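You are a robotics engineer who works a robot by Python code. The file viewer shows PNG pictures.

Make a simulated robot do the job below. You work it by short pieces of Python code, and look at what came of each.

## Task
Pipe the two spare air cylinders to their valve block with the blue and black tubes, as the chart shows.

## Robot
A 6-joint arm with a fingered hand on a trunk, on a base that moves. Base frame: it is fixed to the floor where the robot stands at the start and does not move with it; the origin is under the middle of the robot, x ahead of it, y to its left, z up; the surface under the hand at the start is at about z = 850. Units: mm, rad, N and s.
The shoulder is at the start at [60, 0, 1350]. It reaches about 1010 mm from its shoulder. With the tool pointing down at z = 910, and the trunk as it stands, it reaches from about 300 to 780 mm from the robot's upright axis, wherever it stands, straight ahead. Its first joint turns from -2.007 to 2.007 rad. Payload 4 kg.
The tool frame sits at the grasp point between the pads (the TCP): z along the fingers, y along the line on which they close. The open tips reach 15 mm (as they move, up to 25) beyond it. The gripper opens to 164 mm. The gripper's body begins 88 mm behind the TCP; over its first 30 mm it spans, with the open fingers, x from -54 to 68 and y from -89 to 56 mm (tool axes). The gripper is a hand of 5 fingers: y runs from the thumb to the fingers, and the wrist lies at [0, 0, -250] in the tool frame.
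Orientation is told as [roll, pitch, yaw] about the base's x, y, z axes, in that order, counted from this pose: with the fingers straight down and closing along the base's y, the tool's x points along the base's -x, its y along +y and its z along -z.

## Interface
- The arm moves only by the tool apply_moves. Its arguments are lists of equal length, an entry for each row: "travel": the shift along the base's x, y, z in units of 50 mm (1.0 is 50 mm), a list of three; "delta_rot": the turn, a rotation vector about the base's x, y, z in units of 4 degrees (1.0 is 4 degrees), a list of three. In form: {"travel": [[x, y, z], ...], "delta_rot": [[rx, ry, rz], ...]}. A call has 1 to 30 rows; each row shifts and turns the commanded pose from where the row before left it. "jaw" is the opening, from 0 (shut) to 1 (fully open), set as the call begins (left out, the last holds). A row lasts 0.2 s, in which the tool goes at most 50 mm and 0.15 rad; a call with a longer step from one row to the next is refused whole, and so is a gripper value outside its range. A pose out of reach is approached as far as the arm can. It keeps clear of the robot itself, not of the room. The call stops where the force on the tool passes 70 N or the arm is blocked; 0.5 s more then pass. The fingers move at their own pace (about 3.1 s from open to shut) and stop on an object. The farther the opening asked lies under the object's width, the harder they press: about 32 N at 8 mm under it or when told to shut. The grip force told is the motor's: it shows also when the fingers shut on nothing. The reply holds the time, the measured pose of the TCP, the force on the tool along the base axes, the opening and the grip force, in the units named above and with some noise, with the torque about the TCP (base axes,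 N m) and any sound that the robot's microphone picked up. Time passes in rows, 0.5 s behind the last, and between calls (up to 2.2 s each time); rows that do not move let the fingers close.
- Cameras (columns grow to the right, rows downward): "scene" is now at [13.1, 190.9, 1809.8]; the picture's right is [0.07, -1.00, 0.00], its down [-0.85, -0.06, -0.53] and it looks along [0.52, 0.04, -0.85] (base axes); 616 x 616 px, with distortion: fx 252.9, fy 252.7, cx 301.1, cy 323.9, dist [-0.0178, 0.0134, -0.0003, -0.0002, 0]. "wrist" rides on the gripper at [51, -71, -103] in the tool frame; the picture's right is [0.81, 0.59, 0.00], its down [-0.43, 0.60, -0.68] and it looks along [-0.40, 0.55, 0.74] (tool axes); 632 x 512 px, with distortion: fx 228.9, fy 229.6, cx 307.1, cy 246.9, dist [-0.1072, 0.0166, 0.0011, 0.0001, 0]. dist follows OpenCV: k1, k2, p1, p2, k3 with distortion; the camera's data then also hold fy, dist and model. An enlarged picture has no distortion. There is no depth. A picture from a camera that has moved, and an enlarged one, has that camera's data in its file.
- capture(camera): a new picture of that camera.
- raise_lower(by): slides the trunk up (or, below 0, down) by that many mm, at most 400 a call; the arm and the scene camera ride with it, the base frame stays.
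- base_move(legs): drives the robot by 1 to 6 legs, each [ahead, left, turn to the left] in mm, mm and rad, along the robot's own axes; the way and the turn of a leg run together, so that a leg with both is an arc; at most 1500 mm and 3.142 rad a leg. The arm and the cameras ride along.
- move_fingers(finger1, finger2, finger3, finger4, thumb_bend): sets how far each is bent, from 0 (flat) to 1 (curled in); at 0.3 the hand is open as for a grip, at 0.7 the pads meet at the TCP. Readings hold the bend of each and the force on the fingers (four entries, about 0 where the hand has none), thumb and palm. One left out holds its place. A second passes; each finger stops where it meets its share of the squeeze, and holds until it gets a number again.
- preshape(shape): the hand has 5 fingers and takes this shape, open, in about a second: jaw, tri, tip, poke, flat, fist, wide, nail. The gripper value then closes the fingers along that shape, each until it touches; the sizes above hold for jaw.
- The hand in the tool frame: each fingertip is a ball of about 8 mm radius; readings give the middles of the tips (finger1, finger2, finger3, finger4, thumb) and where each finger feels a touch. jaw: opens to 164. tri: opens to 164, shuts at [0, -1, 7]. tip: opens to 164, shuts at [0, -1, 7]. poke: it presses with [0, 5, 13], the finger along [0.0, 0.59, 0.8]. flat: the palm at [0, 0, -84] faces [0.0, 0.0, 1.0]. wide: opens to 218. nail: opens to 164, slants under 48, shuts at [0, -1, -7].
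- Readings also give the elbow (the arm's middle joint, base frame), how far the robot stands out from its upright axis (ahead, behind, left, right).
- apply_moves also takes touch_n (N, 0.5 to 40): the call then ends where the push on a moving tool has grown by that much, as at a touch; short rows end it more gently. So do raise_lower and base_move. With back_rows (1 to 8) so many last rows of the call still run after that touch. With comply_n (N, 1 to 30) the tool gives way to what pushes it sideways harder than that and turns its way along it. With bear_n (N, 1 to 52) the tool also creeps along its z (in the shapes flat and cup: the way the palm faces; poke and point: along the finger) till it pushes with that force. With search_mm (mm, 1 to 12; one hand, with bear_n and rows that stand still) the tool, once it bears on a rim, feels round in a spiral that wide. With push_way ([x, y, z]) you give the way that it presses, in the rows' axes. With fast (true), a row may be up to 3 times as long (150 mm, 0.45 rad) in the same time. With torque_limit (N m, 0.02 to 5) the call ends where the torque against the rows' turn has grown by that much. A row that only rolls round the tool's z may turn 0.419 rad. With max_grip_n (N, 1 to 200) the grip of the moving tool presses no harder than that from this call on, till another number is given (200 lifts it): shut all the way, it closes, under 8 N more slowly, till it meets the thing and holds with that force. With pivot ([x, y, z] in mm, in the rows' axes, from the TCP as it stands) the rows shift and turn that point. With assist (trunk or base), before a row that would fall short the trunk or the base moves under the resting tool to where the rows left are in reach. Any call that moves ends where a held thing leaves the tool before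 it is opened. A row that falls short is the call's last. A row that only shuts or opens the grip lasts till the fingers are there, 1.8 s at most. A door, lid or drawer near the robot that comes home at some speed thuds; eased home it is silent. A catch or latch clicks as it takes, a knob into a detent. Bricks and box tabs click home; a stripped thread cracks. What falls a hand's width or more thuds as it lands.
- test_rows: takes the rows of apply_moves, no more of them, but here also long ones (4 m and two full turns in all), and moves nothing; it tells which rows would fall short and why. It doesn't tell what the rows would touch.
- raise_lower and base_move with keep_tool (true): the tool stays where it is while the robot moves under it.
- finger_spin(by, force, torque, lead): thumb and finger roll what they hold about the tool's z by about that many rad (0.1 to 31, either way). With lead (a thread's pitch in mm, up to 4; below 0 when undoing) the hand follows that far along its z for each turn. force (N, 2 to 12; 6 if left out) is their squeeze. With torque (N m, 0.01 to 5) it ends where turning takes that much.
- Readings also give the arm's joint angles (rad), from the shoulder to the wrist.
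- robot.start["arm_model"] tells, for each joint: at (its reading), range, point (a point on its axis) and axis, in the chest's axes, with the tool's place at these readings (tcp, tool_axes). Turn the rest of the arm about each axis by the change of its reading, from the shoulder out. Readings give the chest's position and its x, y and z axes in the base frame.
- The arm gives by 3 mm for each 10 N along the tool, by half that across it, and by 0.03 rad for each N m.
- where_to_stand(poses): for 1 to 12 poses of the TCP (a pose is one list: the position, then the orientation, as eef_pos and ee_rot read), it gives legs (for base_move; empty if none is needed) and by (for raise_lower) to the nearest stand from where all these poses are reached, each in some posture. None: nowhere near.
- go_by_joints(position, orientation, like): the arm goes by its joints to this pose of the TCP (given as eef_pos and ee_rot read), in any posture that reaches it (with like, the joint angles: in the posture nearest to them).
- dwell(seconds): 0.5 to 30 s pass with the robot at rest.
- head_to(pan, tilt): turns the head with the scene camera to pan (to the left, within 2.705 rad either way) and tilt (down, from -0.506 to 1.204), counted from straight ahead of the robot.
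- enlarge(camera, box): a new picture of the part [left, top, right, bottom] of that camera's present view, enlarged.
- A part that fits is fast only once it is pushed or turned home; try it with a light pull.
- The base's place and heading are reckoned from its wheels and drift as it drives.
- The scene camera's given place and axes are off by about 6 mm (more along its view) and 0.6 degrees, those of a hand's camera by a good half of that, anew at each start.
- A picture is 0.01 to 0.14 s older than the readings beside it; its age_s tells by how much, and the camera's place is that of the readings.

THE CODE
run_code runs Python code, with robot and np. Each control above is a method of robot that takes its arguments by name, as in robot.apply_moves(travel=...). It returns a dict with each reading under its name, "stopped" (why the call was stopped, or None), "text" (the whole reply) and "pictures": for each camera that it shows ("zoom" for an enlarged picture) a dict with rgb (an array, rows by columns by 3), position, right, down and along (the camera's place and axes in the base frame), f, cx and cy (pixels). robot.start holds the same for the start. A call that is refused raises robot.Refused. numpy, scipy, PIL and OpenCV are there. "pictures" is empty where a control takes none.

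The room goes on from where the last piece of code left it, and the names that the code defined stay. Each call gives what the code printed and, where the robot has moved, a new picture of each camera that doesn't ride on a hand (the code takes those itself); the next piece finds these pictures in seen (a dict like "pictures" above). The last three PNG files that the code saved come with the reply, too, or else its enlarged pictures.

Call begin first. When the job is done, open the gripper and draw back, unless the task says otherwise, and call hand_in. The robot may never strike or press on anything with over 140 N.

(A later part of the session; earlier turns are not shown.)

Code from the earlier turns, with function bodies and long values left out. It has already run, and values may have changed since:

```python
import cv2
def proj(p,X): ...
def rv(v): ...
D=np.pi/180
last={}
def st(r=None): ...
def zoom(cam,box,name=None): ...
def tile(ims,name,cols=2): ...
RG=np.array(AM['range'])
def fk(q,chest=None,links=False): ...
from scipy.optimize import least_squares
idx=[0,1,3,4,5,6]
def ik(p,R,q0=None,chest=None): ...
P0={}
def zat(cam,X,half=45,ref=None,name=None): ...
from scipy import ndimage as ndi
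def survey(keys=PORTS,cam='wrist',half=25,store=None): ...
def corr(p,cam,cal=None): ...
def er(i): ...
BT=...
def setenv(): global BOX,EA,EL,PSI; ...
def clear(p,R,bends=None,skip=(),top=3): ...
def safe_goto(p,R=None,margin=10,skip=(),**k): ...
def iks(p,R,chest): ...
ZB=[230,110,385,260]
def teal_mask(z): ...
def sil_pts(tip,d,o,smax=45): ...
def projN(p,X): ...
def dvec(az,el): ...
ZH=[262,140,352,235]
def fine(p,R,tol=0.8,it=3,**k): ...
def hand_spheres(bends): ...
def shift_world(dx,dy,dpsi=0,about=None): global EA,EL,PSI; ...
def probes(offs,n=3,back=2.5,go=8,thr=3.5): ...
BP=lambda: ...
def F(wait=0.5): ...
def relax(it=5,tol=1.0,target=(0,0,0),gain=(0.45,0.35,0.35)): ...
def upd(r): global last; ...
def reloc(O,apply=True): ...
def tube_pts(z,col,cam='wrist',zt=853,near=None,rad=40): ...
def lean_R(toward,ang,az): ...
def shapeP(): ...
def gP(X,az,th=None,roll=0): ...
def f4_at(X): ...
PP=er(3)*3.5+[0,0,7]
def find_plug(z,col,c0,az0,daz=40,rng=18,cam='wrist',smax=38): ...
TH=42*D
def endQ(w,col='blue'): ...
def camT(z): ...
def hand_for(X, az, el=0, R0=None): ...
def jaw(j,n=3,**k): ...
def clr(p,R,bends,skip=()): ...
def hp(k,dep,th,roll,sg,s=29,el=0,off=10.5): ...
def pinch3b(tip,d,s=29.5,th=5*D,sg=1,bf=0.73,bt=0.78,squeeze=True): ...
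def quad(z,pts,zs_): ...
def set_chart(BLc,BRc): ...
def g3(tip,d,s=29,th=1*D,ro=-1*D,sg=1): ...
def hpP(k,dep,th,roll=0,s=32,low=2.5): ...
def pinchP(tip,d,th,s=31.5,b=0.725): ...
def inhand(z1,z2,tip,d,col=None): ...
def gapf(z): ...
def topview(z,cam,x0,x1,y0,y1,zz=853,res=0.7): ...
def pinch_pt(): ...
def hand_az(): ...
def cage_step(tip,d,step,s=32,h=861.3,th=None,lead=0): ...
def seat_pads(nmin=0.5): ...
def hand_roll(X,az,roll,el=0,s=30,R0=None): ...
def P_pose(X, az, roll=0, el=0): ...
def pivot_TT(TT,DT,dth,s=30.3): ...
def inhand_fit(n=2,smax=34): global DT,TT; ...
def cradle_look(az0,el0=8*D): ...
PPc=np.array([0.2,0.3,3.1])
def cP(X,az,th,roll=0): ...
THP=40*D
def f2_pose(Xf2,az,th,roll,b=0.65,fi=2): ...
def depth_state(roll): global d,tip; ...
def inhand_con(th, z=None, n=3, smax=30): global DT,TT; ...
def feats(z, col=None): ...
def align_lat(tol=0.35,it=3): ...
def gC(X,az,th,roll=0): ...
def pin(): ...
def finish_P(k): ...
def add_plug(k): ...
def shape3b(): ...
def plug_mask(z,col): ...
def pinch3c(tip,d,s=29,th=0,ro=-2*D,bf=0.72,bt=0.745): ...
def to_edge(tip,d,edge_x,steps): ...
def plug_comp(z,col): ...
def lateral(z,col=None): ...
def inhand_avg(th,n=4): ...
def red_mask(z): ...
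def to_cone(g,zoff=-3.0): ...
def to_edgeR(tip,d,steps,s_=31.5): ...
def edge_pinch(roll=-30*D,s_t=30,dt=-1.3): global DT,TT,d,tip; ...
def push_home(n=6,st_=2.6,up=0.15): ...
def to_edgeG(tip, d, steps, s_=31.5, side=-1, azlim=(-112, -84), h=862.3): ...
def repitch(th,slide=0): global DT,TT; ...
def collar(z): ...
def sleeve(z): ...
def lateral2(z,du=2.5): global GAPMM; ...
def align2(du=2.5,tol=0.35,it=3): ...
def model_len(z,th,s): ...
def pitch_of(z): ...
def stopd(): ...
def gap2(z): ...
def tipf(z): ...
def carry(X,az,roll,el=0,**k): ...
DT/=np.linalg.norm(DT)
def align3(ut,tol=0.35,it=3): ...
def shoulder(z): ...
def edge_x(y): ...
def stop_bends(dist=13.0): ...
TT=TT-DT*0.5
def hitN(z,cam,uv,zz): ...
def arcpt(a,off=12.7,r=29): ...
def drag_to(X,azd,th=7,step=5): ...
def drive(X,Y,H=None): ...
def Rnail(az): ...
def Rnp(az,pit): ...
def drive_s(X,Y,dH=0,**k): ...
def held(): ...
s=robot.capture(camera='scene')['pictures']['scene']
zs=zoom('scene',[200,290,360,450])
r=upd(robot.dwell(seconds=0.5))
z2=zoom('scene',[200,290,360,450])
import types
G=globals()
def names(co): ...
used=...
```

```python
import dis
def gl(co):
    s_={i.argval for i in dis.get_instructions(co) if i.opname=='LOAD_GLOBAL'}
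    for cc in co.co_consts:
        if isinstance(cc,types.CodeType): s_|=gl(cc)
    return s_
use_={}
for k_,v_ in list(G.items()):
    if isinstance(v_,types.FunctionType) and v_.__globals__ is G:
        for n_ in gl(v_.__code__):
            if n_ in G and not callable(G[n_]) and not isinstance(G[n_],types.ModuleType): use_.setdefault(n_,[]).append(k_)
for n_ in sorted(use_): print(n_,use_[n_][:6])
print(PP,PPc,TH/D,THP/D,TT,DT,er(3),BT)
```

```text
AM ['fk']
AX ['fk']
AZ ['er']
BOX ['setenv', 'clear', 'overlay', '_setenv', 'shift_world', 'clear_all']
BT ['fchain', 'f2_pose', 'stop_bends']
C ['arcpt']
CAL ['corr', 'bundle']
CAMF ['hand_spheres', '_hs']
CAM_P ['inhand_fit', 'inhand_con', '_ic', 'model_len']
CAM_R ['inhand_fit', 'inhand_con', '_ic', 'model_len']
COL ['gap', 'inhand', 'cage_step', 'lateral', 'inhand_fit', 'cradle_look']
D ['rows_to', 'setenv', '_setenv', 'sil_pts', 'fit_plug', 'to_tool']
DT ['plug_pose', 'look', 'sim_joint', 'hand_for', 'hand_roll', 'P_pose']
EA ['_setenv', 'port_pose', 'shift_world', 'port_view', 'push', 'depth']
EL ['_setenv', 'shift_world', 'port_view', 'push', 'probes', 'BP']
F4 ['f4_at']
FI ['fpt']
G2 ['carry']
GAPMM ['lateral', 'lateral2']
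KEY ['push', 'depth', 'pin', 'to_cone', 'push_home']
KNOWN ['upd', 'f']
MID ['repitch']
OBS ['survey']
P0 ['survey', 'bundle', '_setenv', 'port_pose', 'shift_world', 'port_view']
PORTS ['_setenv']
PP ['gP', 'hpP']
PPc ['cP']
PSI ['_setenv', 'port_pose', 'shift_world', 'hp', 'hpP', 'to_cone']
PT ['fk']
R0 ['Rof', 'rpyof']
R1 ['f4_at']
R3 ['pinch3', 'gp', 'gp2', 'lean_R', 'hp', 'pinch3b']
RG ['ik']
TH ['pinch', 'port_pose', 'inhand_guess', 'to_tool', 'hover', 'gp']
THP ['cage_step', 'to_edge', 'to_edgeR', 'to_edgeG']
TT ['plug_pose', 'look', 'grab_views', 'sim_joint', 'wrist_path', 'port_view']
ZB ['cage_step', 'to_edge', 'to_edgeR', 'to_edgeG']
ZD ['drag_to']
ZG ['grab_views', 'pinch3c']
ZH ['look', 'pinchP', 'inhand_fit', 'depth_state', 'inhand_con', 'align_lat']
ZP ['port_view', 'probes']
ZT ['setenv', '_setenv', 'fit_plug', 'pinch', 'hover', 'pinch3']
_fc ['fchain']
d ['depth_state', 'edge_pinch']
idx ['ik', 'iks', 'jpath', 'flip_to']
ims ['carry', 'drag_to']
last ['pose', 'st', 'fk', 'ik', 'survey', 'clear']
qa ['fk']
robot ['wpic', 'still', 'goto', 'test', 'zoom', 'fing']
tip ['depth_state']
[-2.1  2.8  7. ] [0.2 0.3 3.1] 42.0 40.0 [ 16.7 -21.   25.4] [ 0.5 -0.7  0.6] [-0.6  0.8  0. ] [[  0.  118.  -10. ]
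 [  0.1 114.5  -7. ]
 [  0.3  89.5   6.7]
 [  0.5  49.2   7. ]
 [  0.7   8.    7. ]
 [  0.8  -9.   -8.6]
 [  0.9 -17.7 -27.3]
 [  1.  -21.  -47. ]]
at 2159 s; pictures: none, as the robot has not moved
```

```python
ZT=850.0
upd(robot.preshape(shape='jaw')); jaw(1.0,n=8,max_grip_n=200)
shapeP()
s=robot.capture(camera='scene')['pictures']['scene']
hp_=[]
def hang_view(half=20):
    s=robot.capture(camera='scene')['pictures']['scene']
    return zoom('scene',[274-half,400-half,274+half,400+half])
za=zoom('scene',[245,365,305,425]); upd(robot.dwell(seconds=0.5)); zb=zoom('scene',[245,365,305,425])
zc_=zoom('scene',[265,305,315,355])
O=[]; print(survey(keys=['B1','SR'],cam='scene',half=12,store=O))
tile([za,zb,zc_,s],'a.png')
```

```text
jaw 1.0 163.8 [0.3, 0.3, 0.3, 0.3, 0.3] [[85.7, -28.2, 6.1], [51.8, 72.2, 6.6], [-51.9, 72.6, 6.7], [-85.9, -28.0, 6.0], [0.6, -90.8, 6.9]] [0.0, 0.0, 0.0, 0.1, 0.0, 0.0] jaw
{'finger2': 0.62, 'finger4': 0.62, 'finger1': 0.56, 'thumb_bend': 0.56} -> [0.56, 0.62, 1.0, 0.62, 0.56] [[34.6, -10.8, 6.8], [14.8, 20.8, 6.6], [11.2, -16.5, -47.0], [-24.0, -7.6, 6.8], [0.6, -38.1, 6.9]] [0.0, 0.1, 0.0, 0.1, 0.0, 0.0] 28.3 
['B1']
at 2176 s; pictures: scene, a.png
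```

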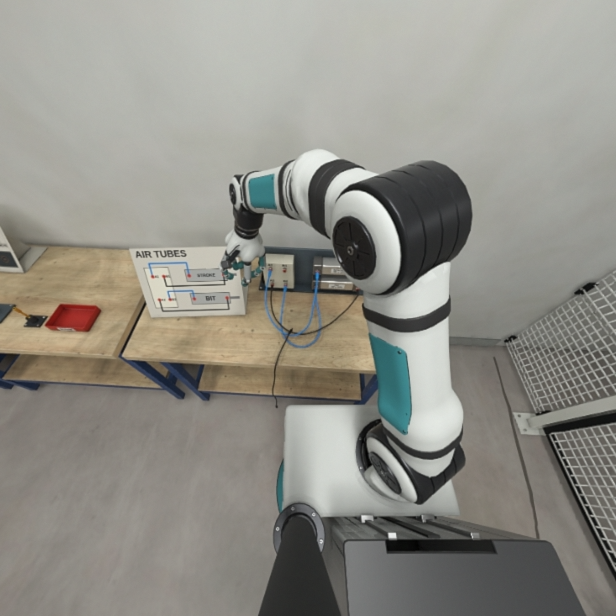

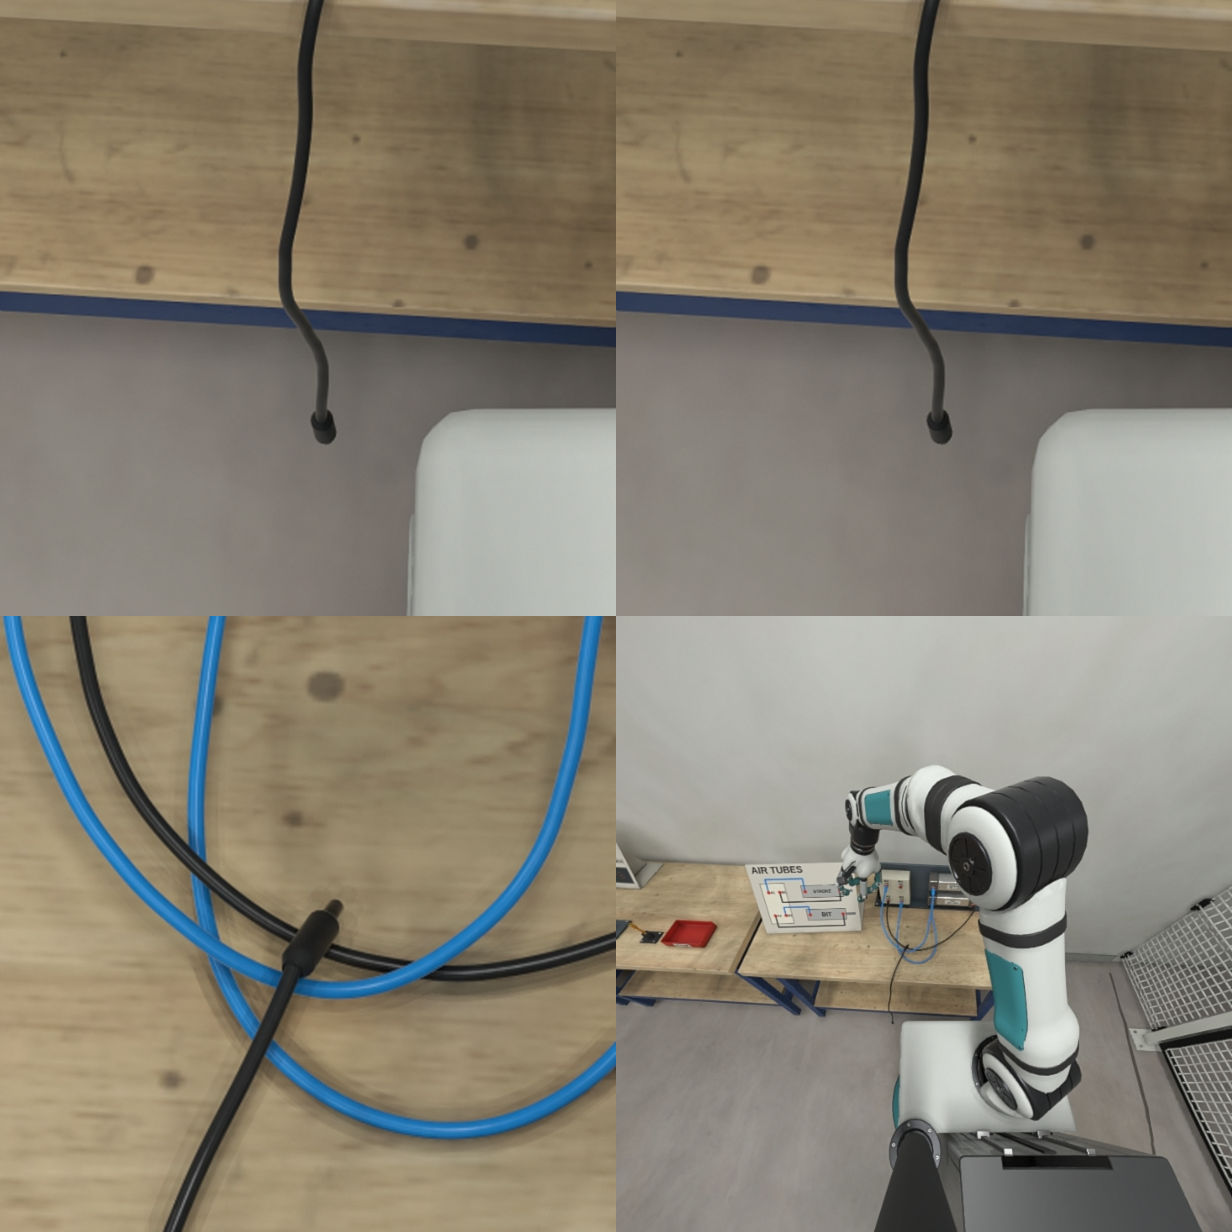

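```python
zA=za; uvA=np.array([324,430.])
print(hitN(zA,'scene',uvA,430),hitN(zA,'scene',uvA,500),zA['position'])
drive(-130,540)
upd(robot.head_to(pan=-0.45,tilt=1.0))
s=robot.capture(camera='scene')['pictures']['scene']
zB_=zat('scene',hitN(zA,'scene',uvA,450),half=40,ref=s)
tile([s,zB_],'a.png')
```

```text
[246.4 263.2 430. ] [228.7 257.  500. ] [ -98.9  145.  1796.8]
None [-115.8, 540.9, -0.009]
at 2182 s; pictures: scene, a.png
```

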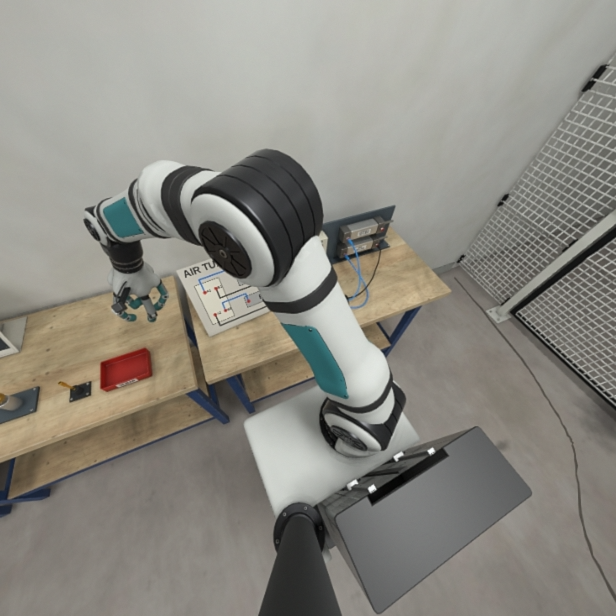

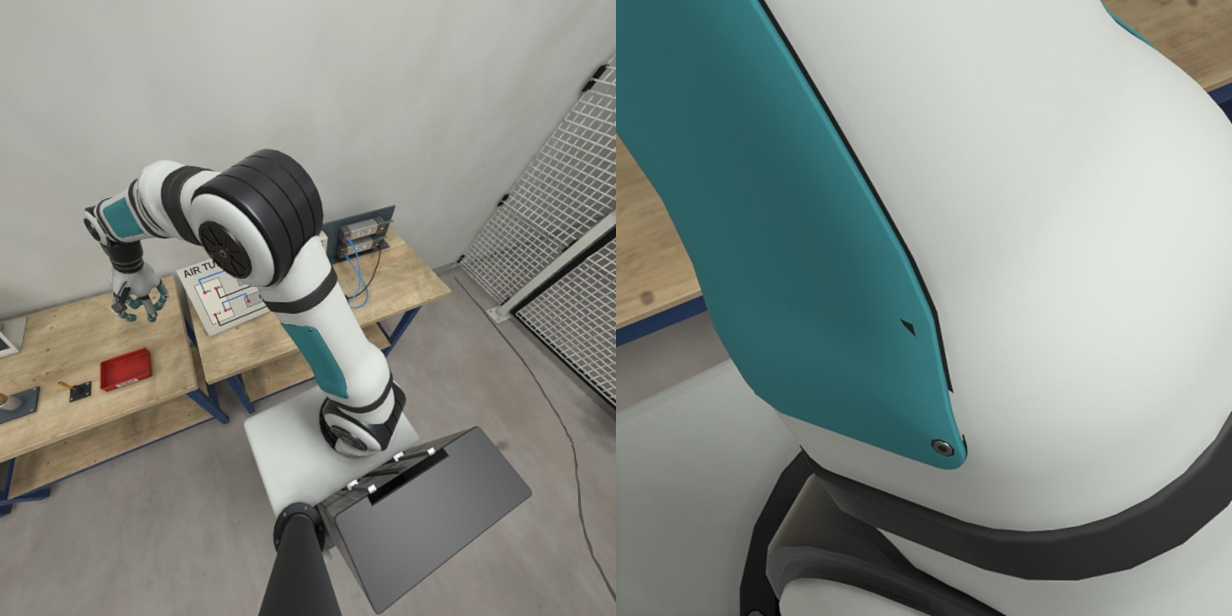

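```python
p1,R1_=gP([380,520,1230],60*D,20*D); r=safe_goto(p1,R1_); st()
upd(robot.raise_lower(by=-155)); 
p1,R1_=gP([520,215,1130],PSI+4*D,42*D); r=safe_goto(p1,R1_); st()
O=[]; print(survey(keys=['B1','SR'],cam='wrist',half=25,store=O))
w=robot.capture(camera='wrist')['pictures']['wrist']
print(survey(keys=['B1','SR'],cam='scene',half=12,store=O))
s=robot.capture(camera='scene')['pictures']['scene']
for o in O: print(o['k'],o['cam'],o['uv'],proj(corr(o['p'],o['cam']),P0[o['k']]),o['dia'])
tile([w,s],'a.png')
```

```text
pos [378.3, 519.0, 1237.8] rot [-0.291, 0.201, -3.068] F [-0.8, 0.2, -0.2] op 28.2 g 0.0 ff [0.0, 0.1, 0.0, 0.1, 0.0, 0.0] q [0.234, 0.056, 0.0, 2.162, 0.449, 0.876, 0.942] 
pos [518.0, 216.8, 1136.8] rot [-0.624, 0.406, 2.079] F [-0.3, -0.2, 0.2] op 28.2 g 0.1 ff [0.1, 0.0, 0.0, 0.1, 0.1, 0.1] q [0.663, 0.344, 0.0, 1.772, 0.85, 0.59, 1.211] 
['B1']
['B1']
B1 wrist [301.2 228. ] [317.  216.2] 86.84314727783203
B1 scene [267.3 300.2] [269.2 298. ] 34.371437072753906
at 2192 s; pictures: scene, a.png
```

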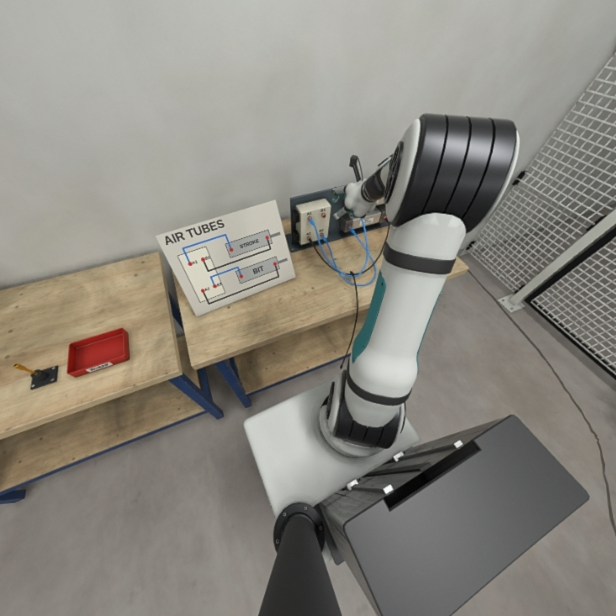

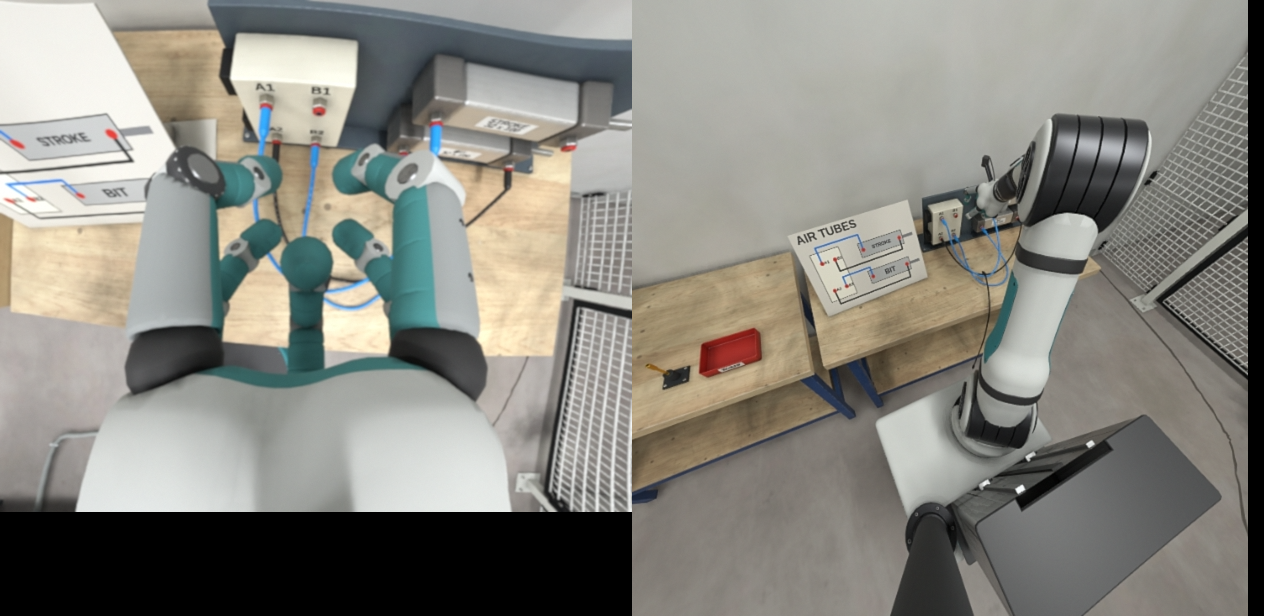

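```python
p1,R1_=gP([530,20,1130],-20*D,42*D); r=safe_goto(p1,R1_)
print(survey(keys=['B1','SR'],cam='wrist',half=25,store=O))
w=robot.capture(camera='wrist')['pictures']['wrist']
p1,R1_=gP([570,205,1085],PSI,42*D); r=safe_goto(p1,R1_)
print(survey(keys=['B1'],cam='wrist',half=25,store=O))
print(survey(keys=['B1','SR'],cam='scene',half=12,store=O))
reloc(O); print(P0['B1'],P0['SR'],PSI/D)
for o in O: print(o['k'],o['cam'],o['uv'],proj(corr(o['p'],o['cam']),P0[o['k']]),o['dia'])
KEY='B1'
for b in ([0.62,0.755,1,0.755,0.62],[0.578,0.66,1,0.66,0.578]):
    p,R=P_pose(P0['B1']+EA*9,PSI,0); print(clear(p,R,b,top=5))
p,R=gC(P0['B1']-EA*26,PSI,43*D); print(clear(p,R,[0.578,0.772,1,0.772,0.578],top=5))
tile([w],'a.png',1)
```

```text
['SR']
['B1']
['B1']
reloc [ -2.4   1.5 -12.1  -0.1] res [ 0.2 -0.5 -0.2  0.1  0.1 -1.1 -0.5  2.  -0.2  0.1]
[ 657.7  204.7 1020. ] [ 638.1 -117.9 1018.3] -4.048731148167917
B1 wrist [301.2 228. ] [302.4 223.7] 86.84314727783203
B1 scene [267.3 300.2] [265.9 301.1] 34.371437072753906
SR wrist [316.4 275.8] [317.6 268. ] 93.3935775756836
B1 wrist [306.  199.3] [301.8 216.5] 108.7605209350586
B1 scene [267.2 300.1] [265.4 300.9] 34.310630798339844
[(0.8, 'fitB1', 'f1.2'), (9.8, 'block', 'f5.1'), (21.4, 'plugA1', 'f4.1'), (27.1, 'fitA1', 'f5.2'), (65.8, 'panel', 'f5.1')]
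[(3.2, 'fitB1', 'f1.2'), (5.3, 'block', 'f5.2'), (11.2, 'plugA1', 'f4.1'), (24.0, 'fitA1', 'f5.2'), (60.4, 'panel', 'f5.1')]
[(6.7, 'fitB1', 'f5.2'), (10.8, 'block', 'f1.2'), (18.8, 'plugA1', 'f4.0'), (27.0, 'fitA1', 'f5.2'), (66.8, 'panel', 'f1.2')]
at 2195 s; pictures: scene, a.png
```

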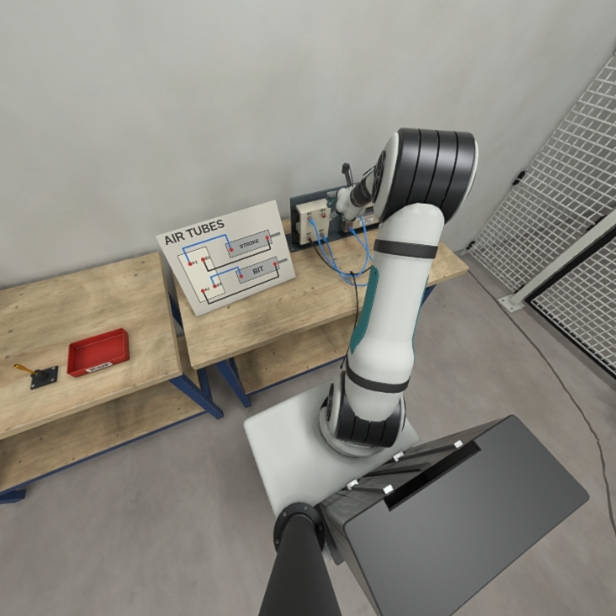

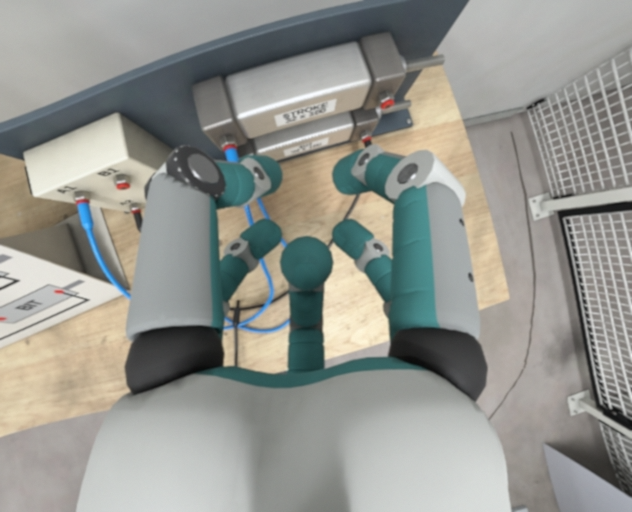

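```python
print(RG)
def frame(az,el,roll=0):
    d_=dvec(az,el); l=np.array([-np.sin(az),np.cos(az),0]); l=rv(d_*roll)@l
    return np.array([d_,l,np.cross(d_,l)]).T
def gH(X,az,el,th=40*D,roll=0):
    Fw=-er(3); zt=np.array([0,0,1.]); dt=Fw*np.cos(th)+zt*np.sin(th); ut=Fw*np.sin(th)-zt*np.cos(th)
    R=frame(az,el,roll)@np.array([dt,np.cross(ut,dt),ut]); return np.array(X,float)-R@PP,R
XH=np.array([245,262,450.]); E_=np.array([270,260,850.])
def arc(A,ph,L=400):
    a_=np.array([np.cos(A),np.sin(A),0]); X=XH+L*(np.sin(ph)*a_*0.93+[0,0,1-np.cos(ph)])
    return gH(X,A,-(np.pi/2-ph))
res=[]
for A in (90,110):
  for bx in (-120,-220,-320):
    for by in (300,450,600):
      for cz in (750,900,1000):
        chs=(np.array([bx,by,cz],float),np.eye(3))
        p,R=arc(A*D,np.pi/2); sol=iks(p,R,chs)
        for q6 in sol:
            q=np.zeros(7); q[idx]=q6; m=9; Q=[]
            for ph in np.linspace(np.pi/2,0,7):
                q,e=ik(*arc(A*D,ph),q,chs); Q.append(q)
                m=min(m,np.min(np.minimum(q-RG[:,0],RG[:,1]-q)[idx]),q[3]-0.5) if e<0.5 else -1
                if m<0: break
            if m>0.1: res.append((round(m,2),A,bx,by,cz,np.round(Q[0],2).tolist(),np.round(Q[-1],2).tolist(),round(min(abs(q_[5]) for q_ in Q),2)))
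for r_0 in sorted(res,key=lambda r:-r[0])[:25]: print(r_0)
```

```text
[[-2.   2. ]
 [-0.3  2.7]
 [ 0.   0. ]
 [ 0.   2.6]
 [-2.9  2.9]
 [-1.4  1.4]
 [-3.   3. ]]
(np.float64(0.46), 90, -220, 300, 1000, [-0.4, 0.31, 0.0, 2.11, 1.07, 0.74, 0.51], [-0.38, 1.43, 0.0, 1.6, -1.11, 0.92, 2.39], np.float64(0.41))
(np.float64(0.44), 90, -220, 300, 900, [-0.4, 0.13, 0.0, 2.04, 0.88, 0.88, 0.79], [-0.38, 1.16, 0.0, 1.84, -1.09, 0.93, 2.34], np.float64(0.56))
(np.float64(0.43), 110, -320, 300, 1000, [-0.35, 0.35, 0.0, 2.04, 0.89, 0.98, 0.34], [-0.33, 1.45, 0.0, 1.52, -1.45, 0.88, 2.29], np.float64(0.36))
(np.float64(0.42), 90, -320, 450, 1000, [-0.04, 0.45, 0.0, 1.89, 0.88, 0.99, 0.41], [-0.02, 1.49, 0.0, 1.36, -1.32, 0.91, 2.15], np.float64(0.46))
(np.float64(0.39), 90, -320, 300, 1000, [-0.33, 0.51, 0.0, 1.79, 0.95, 0.85, 0.61], [-0.31, 1.52, 0.0, 1.26, -1.03, 1.02, 2.11], np.float64(0.58))
(np.float64(0.38), 90, -320, 300, 900, [-0.33, 0.37, 0.0, 1.72, 0.82, 0.98, 0.82], [-0.31, 1.25, 0.0, 1.52, -1.02, 1.03, 2.09], np.float64(0.71))
(np.float64(0.35), 90, -220, 450, 1000, [-0.05, 0.23, 0.0, 2.22, 0.95, 0.91, 0.31], [-0.03, 1.42, 0.0, 1.69, -1.52, 0.87, 2.47], np.float64(0.27))
(np.float64(0.33), 90, -220, 450, 900, [-0.05, 0.04, 0.0, 2.14, 0.81, 1.08, 0.55], [-0.03, 1.14, 0.0, 1.93, -1.48, 0.88, 2.41], np.float64(0.44))
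(np.float64(0.31), 90, -220, 600, 1000, [0.31, 0.27, 0.0, 2.16, 0.76, 1.1, 0.15], [0.33, 1.43, 0.0, 1.62, -1.83, 0.85, 2.4], np.float64(0.22))
(np.float64(0.29), 110, -320, 450, 1000, [-0.02, 0.29, 0.0, 2.13, 0.74, 1.12, 0.14], [0.0, 1.43, 0.0, 1.6, -1.83, 0.84, 2.37], np.float64(0.23))
(np.float64(0.28), 110, -320, 300, 900, [-0.35, 0.19, 0.0, 1.97, 0.79, 1.13, 0.54], [-0.33, 1.18, 0.0, 1.76, -1.42, 0.89, 2.24], np.float64(0.52))
(np.float64(0.27), 90, -220, 300, 750, [-0.4, -0.0, 0.0, 1.8, 0.71, 1.14, 1.1], [-0.38, 0.75, 0.0, 2.06, -0.98, 1.03, 2.15], np.float64(0.86))
(np.float64(0.27), 90, -320, 450, 900, [-0.04, 0.3, 0.0, 1.82, 0.79, 1.14, 0.6], [-0.02, 1.22, 0.0, 1.61, -1.3, 0.92, 2.12], np.float64(0.6))
(np.float64(0.26), 110, -220, 300, 900, [-0.44, -0.05, 0.0, 2.25, 0.83, 1.05, 0.57], [-0.42, 1.13, 0.0, 2.03, -1.51, 0.87, 2.53], np.float64(0.39))
(np.float64(0.25), 90, -320, 600, 1000, [0.25, 0.48, 0.0, 1.83, 0.75, 1.16, 0.26], [0.27, 1.52, 0.0, 1.29, -1.54, 0.83, 2.07], np.float64(0.42))
(np.float64(0.24), 110, -220, 300, 1000, [-0.44, 0.15, 0.0, 2.33, 0.99, 0.88, 0.3], [-0.42, 1.41, 0.0, 1.79, -1.55, 0.87, 2.59], np.float64(0.21))
(np.float64(0.2), 90, -120, 300, 900, [-0.51, -0.11, 0.0, 2.31, 0.91, 0.79, 0.84], [-0.49, 1.12, 0.0, 2.09, -1.14, 0.84, 2.59], np.float64(0.43))
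(np.float64(0.18), 90, -120, 300, 1000, [-0.51, 0.1, 0.0, 2.39, 1.21, 0.64, 0.45], [-0.49, 1.41, 0.0, 1.85, -1.18, 0.82, 2.65], np.float64(0.25))
(np.float64(0.18), 90, -320, 300, 750, [-0.33, 0.26, 0.0, 1.48, 0.7, 1.23, 1.08], [-0.31, 0.88, 0.0, 1.74, -0.95, 1.11, 1.96], np.float64(0.97))
(np.float64(0.14), 110, -320, 600, 1000, [0.31, 0.34, 0.0, 2.06, 0.56, 1.27, -0.03], [0.33, 1.45, 0.0, 1.52, -2.12, 0.77, 2.32], np.float64(0.19))
(np.float64(0.12), 90, -220, 600, 900, [0.31, 0.09, 0.0, 2.08, 0.69, 1.29, 0.32], [0.33, 1.15, 0.0, 1.86, -1.79, 0.84, 2.35], np.float64(0.39))
(np.float64(0.12), 110, -220, 600, 1000, [0.4, 0.13, 0.0, 2.35, 0.52, 1.23, -0.13], [0.42, 1.41, 0.0, 1.79, 0.77, -0.91, -0.58], np.float64(0.08))
(np.float64(0.11), 110, -320, 450, 900, [-0.02, 0.12, 0.0, 2.06, 0.68, 1.3, 0.31], [0.0, 1.16, 0.0, 1.83, -1.79, 0.83, 2.32], np.float64(0.4))
at 2195 s; pictures: none, as the robot has not moved
```

```python
S_,N_=hand_spheres([0.56,0.62,1,0.62,0.56])
for th in (25,30,35,40):
    dt_=-er(3)*np.cos(th*D)+np.array([0,0,np.sin(th*D)])
    best=[]
    for s_ in np.arange(-35,300,4.):
        X=PP-dt_*s_; dd=np.linalg.norm(S_[:,:3]-X,axis=1)-S_[:,3]-(6 if -20<s_<10 else 3); best.append((round(dd.min(),1),s_,N_[dd.argmin()]))
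    print(th,min(b for b in best if b[1]>15),min(b for b in best if b[1]<=15))
chs=(np.array([-320,280,950.]),np.eye(3))
for ph in (0,20,45,70,90):
    p,R=arc(100*D,ph*D); q,e=ik(p,R,[-0.33,1.4,0,1.5,-1.2+ph/45,0.9,2.2-ph/50],chs); L=fk(q,chs,links=True)[2]
    c_0,Rb,h_=BOX['table']; m=1e9
    for t_ in np.linspace(0,1,20):
        X=L[3]*(1-t_)+L[5]*t_; qq=np.abs((X-c_0)@Rb)-h_; m=min(m,np.linalg.norm(np.maximum(qq,0)))
    print(ph,q,e,'elbow',L[3],'wrist',L[5],'axis to bench',round(m),clear(p,R,top=2))
```

```text
25 (np.float64(15.9), np.float64(17.0), 'f2.2') (np.float64(9.4), np.float64(5.0), 'f2.2')
30 (np.float64(14.9), np.float64(49.0), 'f3.0') (np.float64(9.4), np.float64(5.0), 'f2.2')
35 (np.float64(10.6), np.float64(49.0), 'f3.0') (np.float64(9.5), np.float64(1.0), 'f2.2')
40 (np.float64(6.1), np.float64(53.0), 'f3.0') (np.float64(9.5), np.float64(1.0), 'f4.2')
0 [-0.4  1.4  0.   1.5 -1.2  1.   2.2] 0.0 elbow [ 68.8 403.9 990. ] wrist [212.9 458.1 614.2] axis to bench 169 [(181.1, 'table', 'wrist'), (195.5, 'shelf', 'f1.1')]
20 [-0.5  1.1  0.   1.6 -0.8  0.7  2. ] 0.0 elbow [  39.9  432.7 1059.3] wrist [200.3 514.1 695.1] axis to bench 159 [(124.3, 'table', 'wrist'), (241.4, 'shelf', 'f1.2')]
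45 [-0.5  0.8  0.   1.8 -0.1  0.6  1.4] 0.0 elbow [ -10.6  426.6 1154.2] wrist [195.5 547.2 825.7] axis to bench 131 [(86.0, 'table', 'wrist'), (305.1, 'chart', 'wrist')]
70 [-0.5  0.6  0.   1.9  0.5  0.7  0.8] 0.0 elbow [ -67.1  383.3 1228.8] wrist [197.1 524.1 954.3] axis to bench 165 [(80.0, 'table', 'body'), (296.5, 'chart', 'body')]
90 [-0.4  0.4  0.   1.9  0.9  1.   0.6] 0.0 elbow [-109.4  340.4 1265.3] wrist [ 209.8  467.8 1048.8] axis to bench 228 [(85.0, 'table', 'f2.0'), (295.0, 'chart', 'f2.0')]
at 2195 s; pictures: none, as the robot has not moved
```

```python
THH=35*D; AH=100*D
safe_goto(*gP([480,260,1160],10*D,35*D)); safe_goto(*gP([330,560,1150],55*D,35*D)); safe_goto(*gP([300,760,1080],AH,35*D)); st()
drive(-320,280); print(last['eef_pos'])
upd(robot.raise_lower(by=float(950-last['chest position'][2]))); st()
uH=np.array([np.cos(AH),np.sin(AH),0])
for X,el in (([150,560,700],-30),([190,470,540],-60),(XH+uH*110,-90)):
    r=safe_goto(*gH(X,AH,el*D,THH)); st()
    if r is None: break
w=robot.capture(camera='wrist')['pictures']['wrist']
upd(robot.head_to(pan=-0.2,tilt=1.1))
zs=zat('scene',XH,half=60)
z=zoom('wrist',ZB)
tile([w,z,zs],'a.png')
```

```text
pos [299.8, 760.7, 1088.8] rot [-0.514, 0.344, -2.427] F [0.8, 0.3, 0.7] op 28.2 g 0.1 ff [0.0, 0.0, 0.0, 0.0, 0.1, 0.0] q [-0.209, 0.063, 0.0, 2.231, 0.759, 0.986, 0.49] 
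None [-322.0, 274.6, -0.009]
[96.1, 492.6, 1088.8]
pos [98.2, 495.2, 858.1] rot [-0.514, 0.344, -2.432] F [-0.6, 0.5, -0.1] op 28.2 g 0.0 ff [0.1, 0.0, 0.1, 0.0, 0.0, 0.1] q [-0.209, 0.065, 0.0, 2.231, 0.761, 0.984, 0.489] 
pos [147.3, 560.8, 705.5] rot [-0.071, 0.053, -2.342] F [-0.6, -0.1, 0.7] op 28.2 g 0.1 ff [0.0, 0.1, 0.1, 0.1, 0.1, 0.2] q [-0.578, 0.492, 0.0, 1.962, 0.134, 0.654, 1.229] 
pos [190.5, 476.9, 545.7] rot [0.357, -0.257, -2.381] F [0.9, 0.2, -0.7] op 28.2 g 0.0 ff [0.0, 0.0, 0.1, 0.0, 0.1, 0.1] q [-0.621, 0.972, 0.0, 1.707, -0.592, 0.75, 1.871] 
pos [223.6, 377.5, 452.5] rot [0.86, -0.493, -2.575] F [-0.6, 0.3, 0.2] op 28.2 g 0.1 ff [0.0, 0.1, 0.0, 0.0, 0.0, 0.1] q [-0.604, 1.443, 0.0, 1.321, -0.967, 1.143, 2.149]
at 2215 s; pictures: scene, a.png
```

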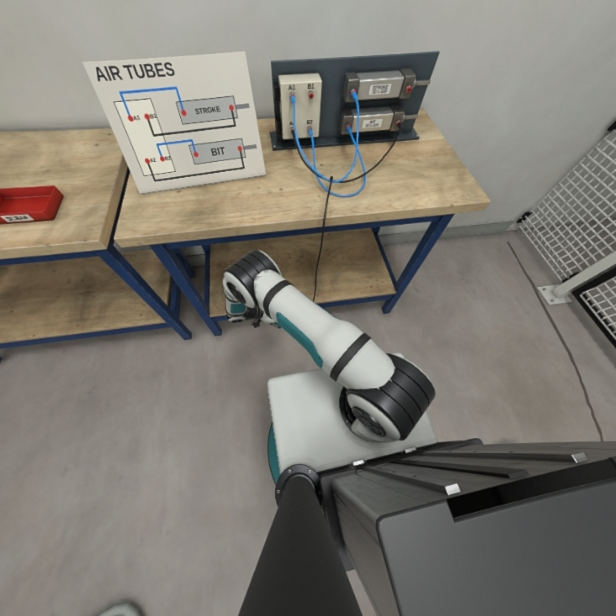

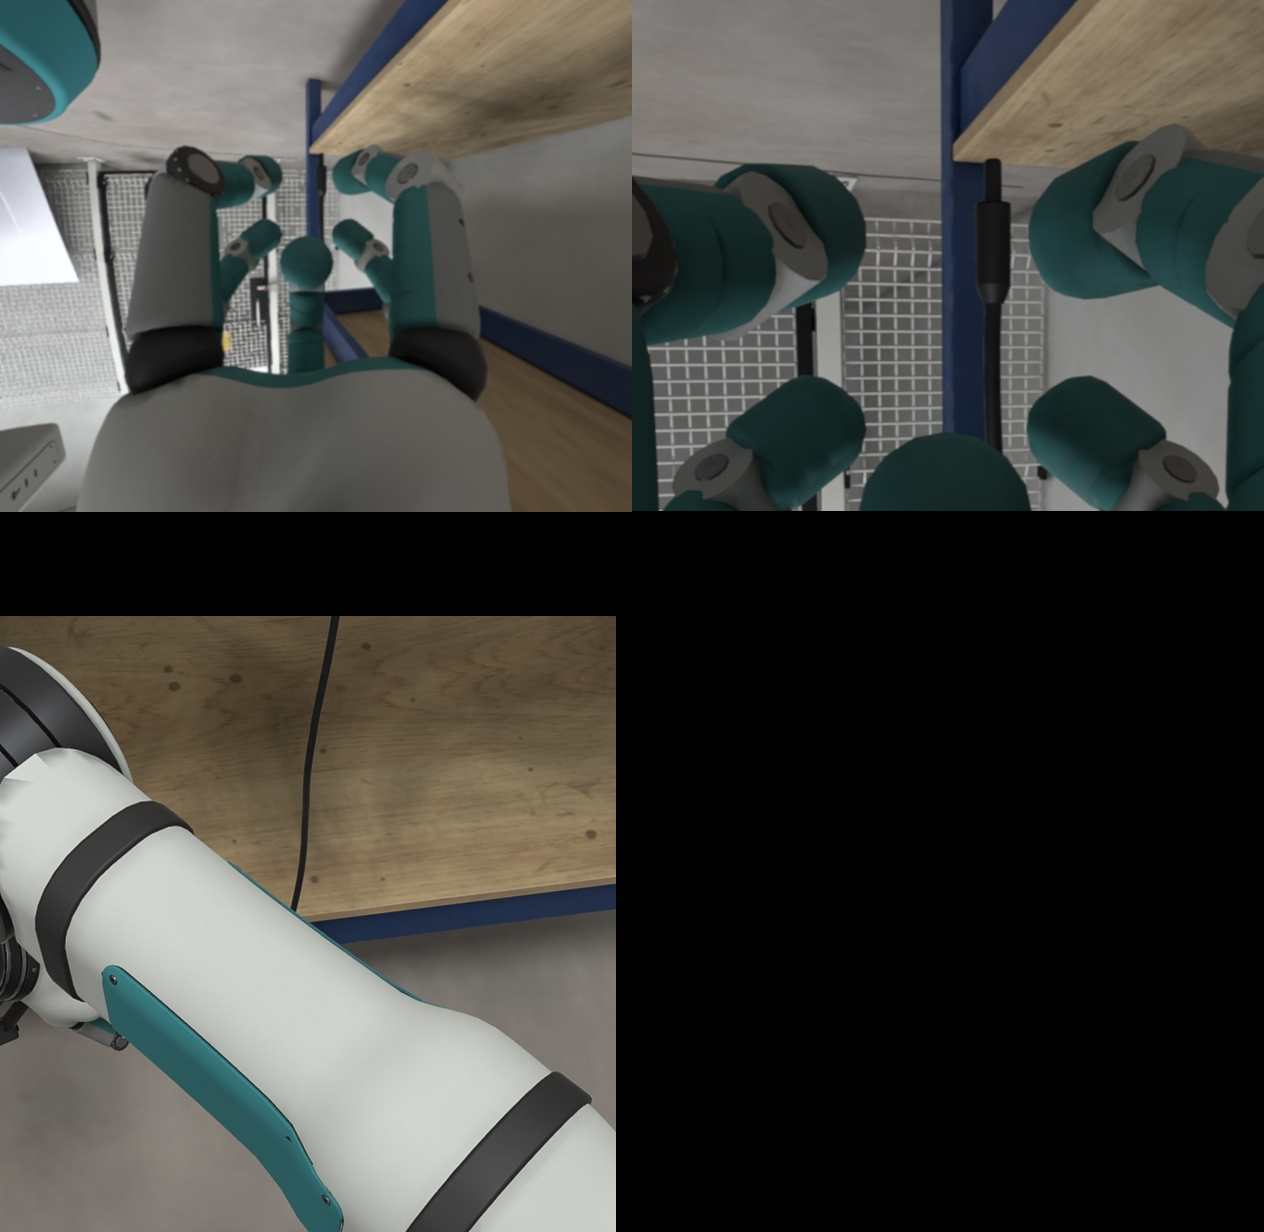

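```python
def tri2(views):
    A_=np.zeros((3,3)); b_=np.zeros(3)
    for z_,cam,uv in views:
        c=corr(z_,cam); dd=np.array(c['along'])+np.array(c['right'])*(uv[0]-c['cx'])/c['f']+np.array(c['down'])*(uv[1]-c['cy'])/c['f']; dd/=np.linalg.norm(dd)
        M=np.eye(3)-np.outer(dd,dd); A_+=M; b_+=M@np.array(c['position'])
    return np.linalg.solve(A_,b_)
Xs=tri2([(z,'wrist',(992-632,245)),(zA,'scene',uvA)]); print('sleeve middle',Xs)
c=corr(z,'wrist'); print('depth by size',46/(303-160)*c['f'],(Xs-c['position'])@c['along'])
AH=114*D; uH=np.array([np.cos(AH),np.sin(AH),0]); lH=np.array([-np.sin(AH),np.cos(AH),0])
XH=Xs+[0,0,7.5]
V=[]
for off in (uH*70+[0,0,-22],uH*70+[0,0,25]):
    r=safe_goto(*gH(XH+off,AH,-90*D,THH),step=10); upd(robot.dwell(seconds=0.5)); V.append(zoom('wrist',ZB))
st()
tile(V,'a.png')
```

```text
sleeve middle [256.1 266.2 403.7]
depth by size 238.813986013986 241.52053528610654
pos [223.6, 337.3, 437.3] rot [0.861, -0.511, -2.327] F [0.19, 0.01, 0.42] op 28.2 g 0.1 ff [0.0, 0.0, 0.1, 0.0, 0.0, 0.0] q [-0.565, 1.412, 0.0, 1.532, -1.307, 1.004, 2.278]
at 2220 s; pictures: scene, a.png
```

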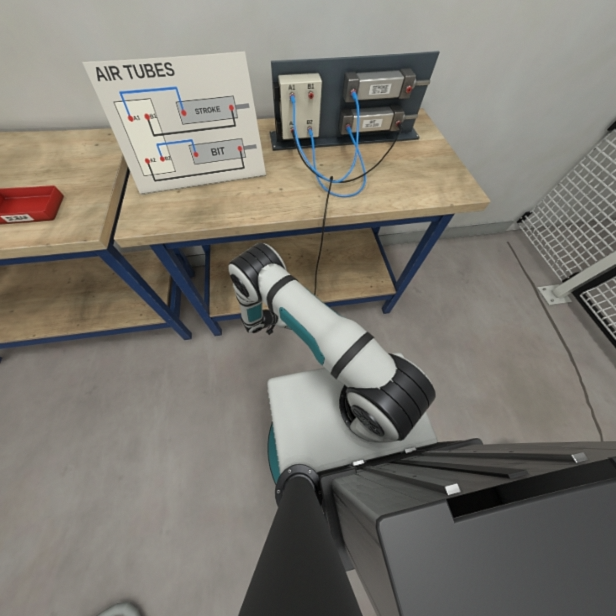

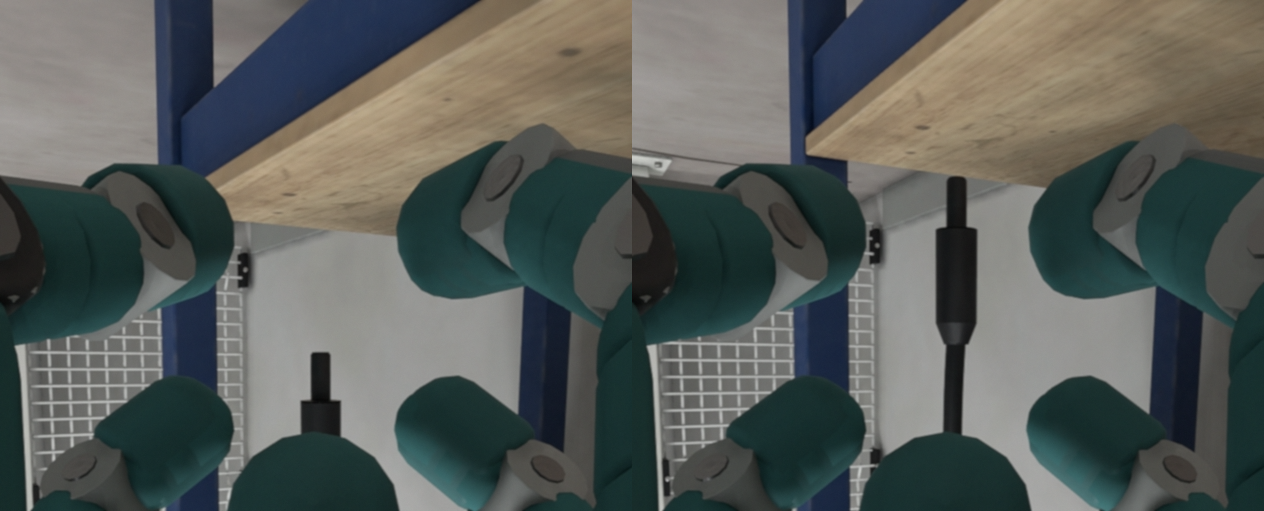

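```python
def hang_mask(z):
    im=ndi.gaussian_filter(np.asarray(z['rgb']).astype(float),(0.5,0.5,0)); L=im.mean(2); r,g,b=im[...,0],im[...,1],im[...,2]
    core=(L<80)&(np.abs(r-b)<0.16*L+6)&(np.abs(g-r)<0.12*L+5); core=ndi.binary_opening(core,iterations=3)
    near=ndi.binary_dilation(core,iterations=4); fg=ndi.binary_erosion(core,iterations=2); bg=~near
    loc=lambda m: ndi.gaussian_filter(L*m,4)/(ndi.gaussian_filter(m*1.,4)+1e-9)
    return ndi.binary_fill_holes(np.where(near&~fg,L<0.5*(loc(fg)+loc(bg)),fg))
def fit_hang(views,tip0,tilt=(0,0),wt=30):
    W_=[]
    for z_ in views:
        m=hang_mask(z_); sd=np.where(m,-(ndi.distance_transform_edt(m)-0.5),ndi.distance_transform_edt(~m)-0.5)
        W_.append((corr(z_,'wrist'),ndi.gaussian_filter(sd,0.7),ndi.distance_transform_edt(~teal_mask(z_))))
    samp=lambda A_,uv: ndi.map_coordinates(A_,[uv[:,1],uv[:,0]],order=1,mode='nearest')
    dv=lambda x:np.array([x[3],x[4],-1])/np.linalg.norm([x[3],x[4],1])
    x=np.r_[tip0,tilt]
    for it,fs in enumerate((3,1,0.3,0.15)):
        use=[samp(v[2],projN(v[0],sil_pts(x[:3],dv(x),v[0]['position'],45)))>5 for v in W_]
        def f(x):
            r=[]
            for v,u in zip(W_,use):
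                P=sil_pts(x[:3],dv(x),v[0]['position'],45); k=((x[:3]-v[0]['position'])@v[0]['along'])/v[0]['f']
                r+=list(samp(v[1],projN(v[0],P[u]))*k)
            return np.r_[r,x[3]*wt,x[4]*wt]
        s_=least_squares(f,x,loss='soft_l1' if it<2 else 'cauchy',f_scale=fs,x_scale=[1,1,1,.03,.03]); x=s_.x
    out=[]
    for z_,v,u in zip(views,W_,use):
        im=np.ascontiguousarray(z_['rgb']).astype(np.uint8).copy()
        for uv in projN(v[0],sil_pts(x[:3],dv(x),v[0]['position'],45)[u]): cv2.circle(im,(int(round(uv[0])),int(round(uv[1]))),1,(255,255,0),-1)
        out.append(im)
    print('hang tip',np.round(x[:3],2).tolist(),'tilt',np.round(x[3:]/D,1),'res %.2f'%np.median(np.abs(s_.fun)))
    return x[:3],dv(x),out
t0=tri2([(V[0],'wrist',(321,352)),(V[1],'wrist',(956-632,177))]); print(t0)
tipH,dH,im_=fit_hang(V,t0,wt=3)
XH=tipH-dH*34.5
V2=[]
for off in (uH*35+[0,0,-8],uH*35+[0,0,25]):
    r=safe_goto(*gH(XH+off,AH,-90*D,THH),step=8); upd(robot.dwell(seconds=0.5)); V2.append(zoom('wrist',ZB))
tipH,dH,im2=fit_hang(V2,tipH,wt=3)
tipH,dH,im2=fit_hang(V+V2,tipH,wt=3)
tile(im2,'a.png')
```

```text
[259.6 262.9 376.6]
hang tip [260.44, 260.86, 376.38] tilt [-0.6  0.1] res 0.09
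hang tip [261.79, 259.55, 375.38] tilt [-1.3  0.6] res 0.12
hang tip [260.17, 261.22, 376.37] tilt [-0.9  0.3] res 0.28
at 2225 s; pictures: scene, a.png
```

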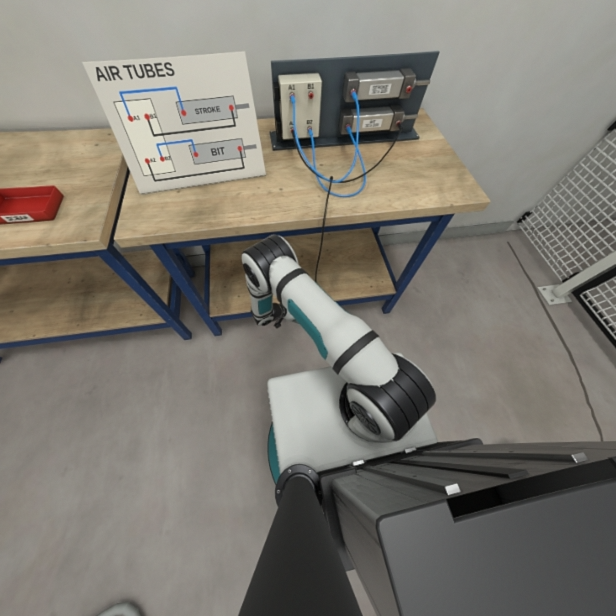

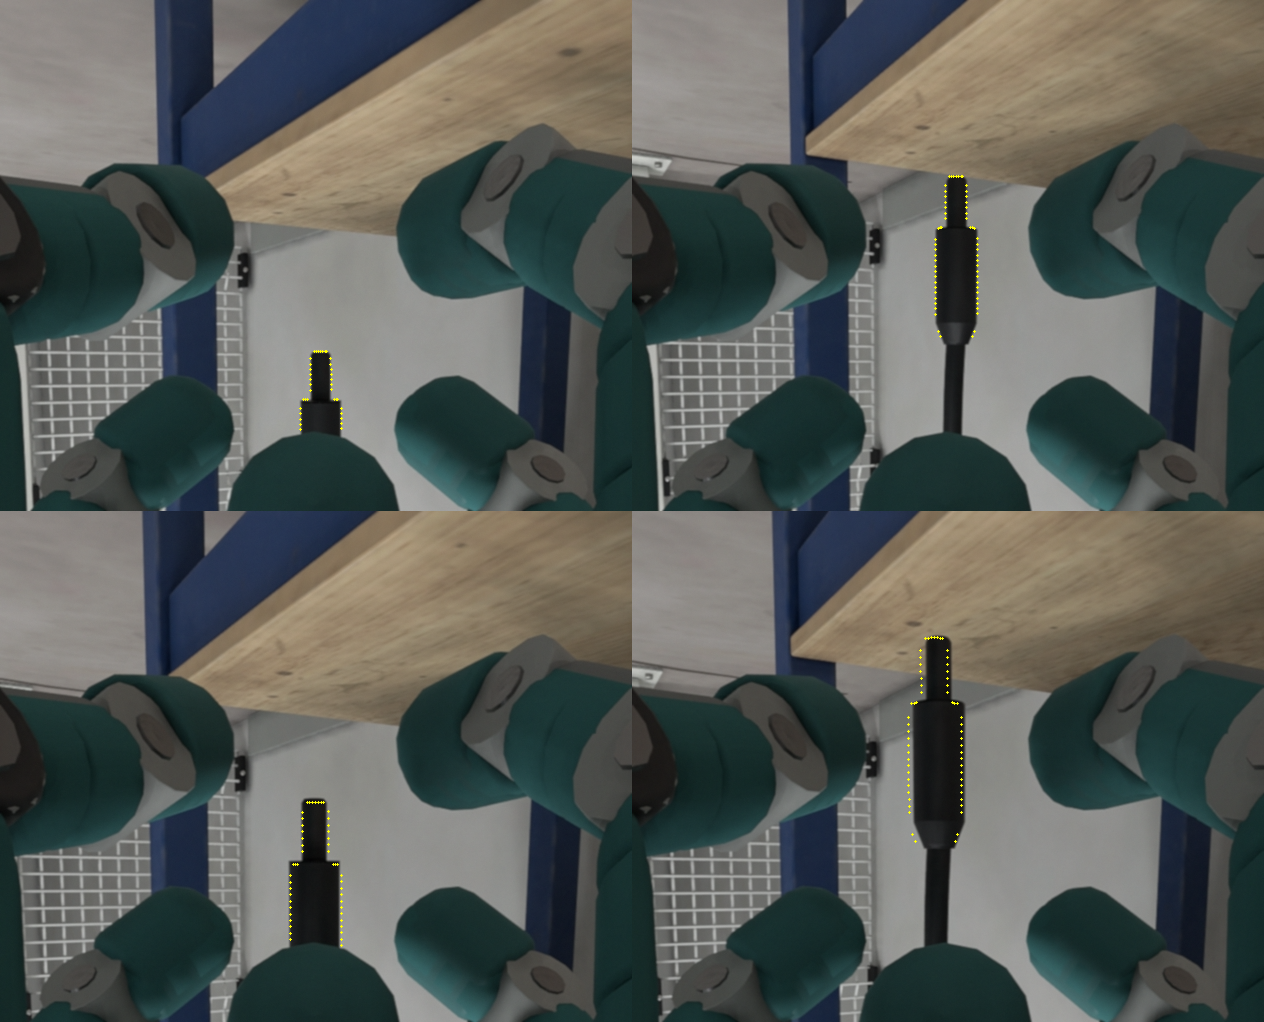

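```python
tipH=np.array([261.3,260.0,375.6]); XH=tipH+[0,0,34.5]
ims=[]
for off in (uH*14+[0,0,12],uH*12+[0,0,4]):
    fine(*gH(XH+off,AH,-90*D,THH),it=2); upd(robot.dwell(seconds=0.5)); z=zoom('wrist',ZH)
    t1,d1,im_=fit_hang([z],tipH,wt=20); ims+=im_
    print('   along u',(t1-tipH)@uH,'lat',(t1-tipH)@lH,'z',t1[2]-tipH[2])
tile(ims,'a.png')
```

```text
hang tip [261.6, 260.45, 376.36] tilt [-0.7  0.1] res 0.03
   along u 0.2832192143757315 lat -0.4587735547691168 z 0.761355083665876
hang tip [261.14, 260.87, 376.55] tilt [-0.5  0.1] res 0.03
   along u 0.8656157142673834 lat -0.20695539234684154 z 0.9481037311529121
at 2228 s; pictures: scene, a.png
```

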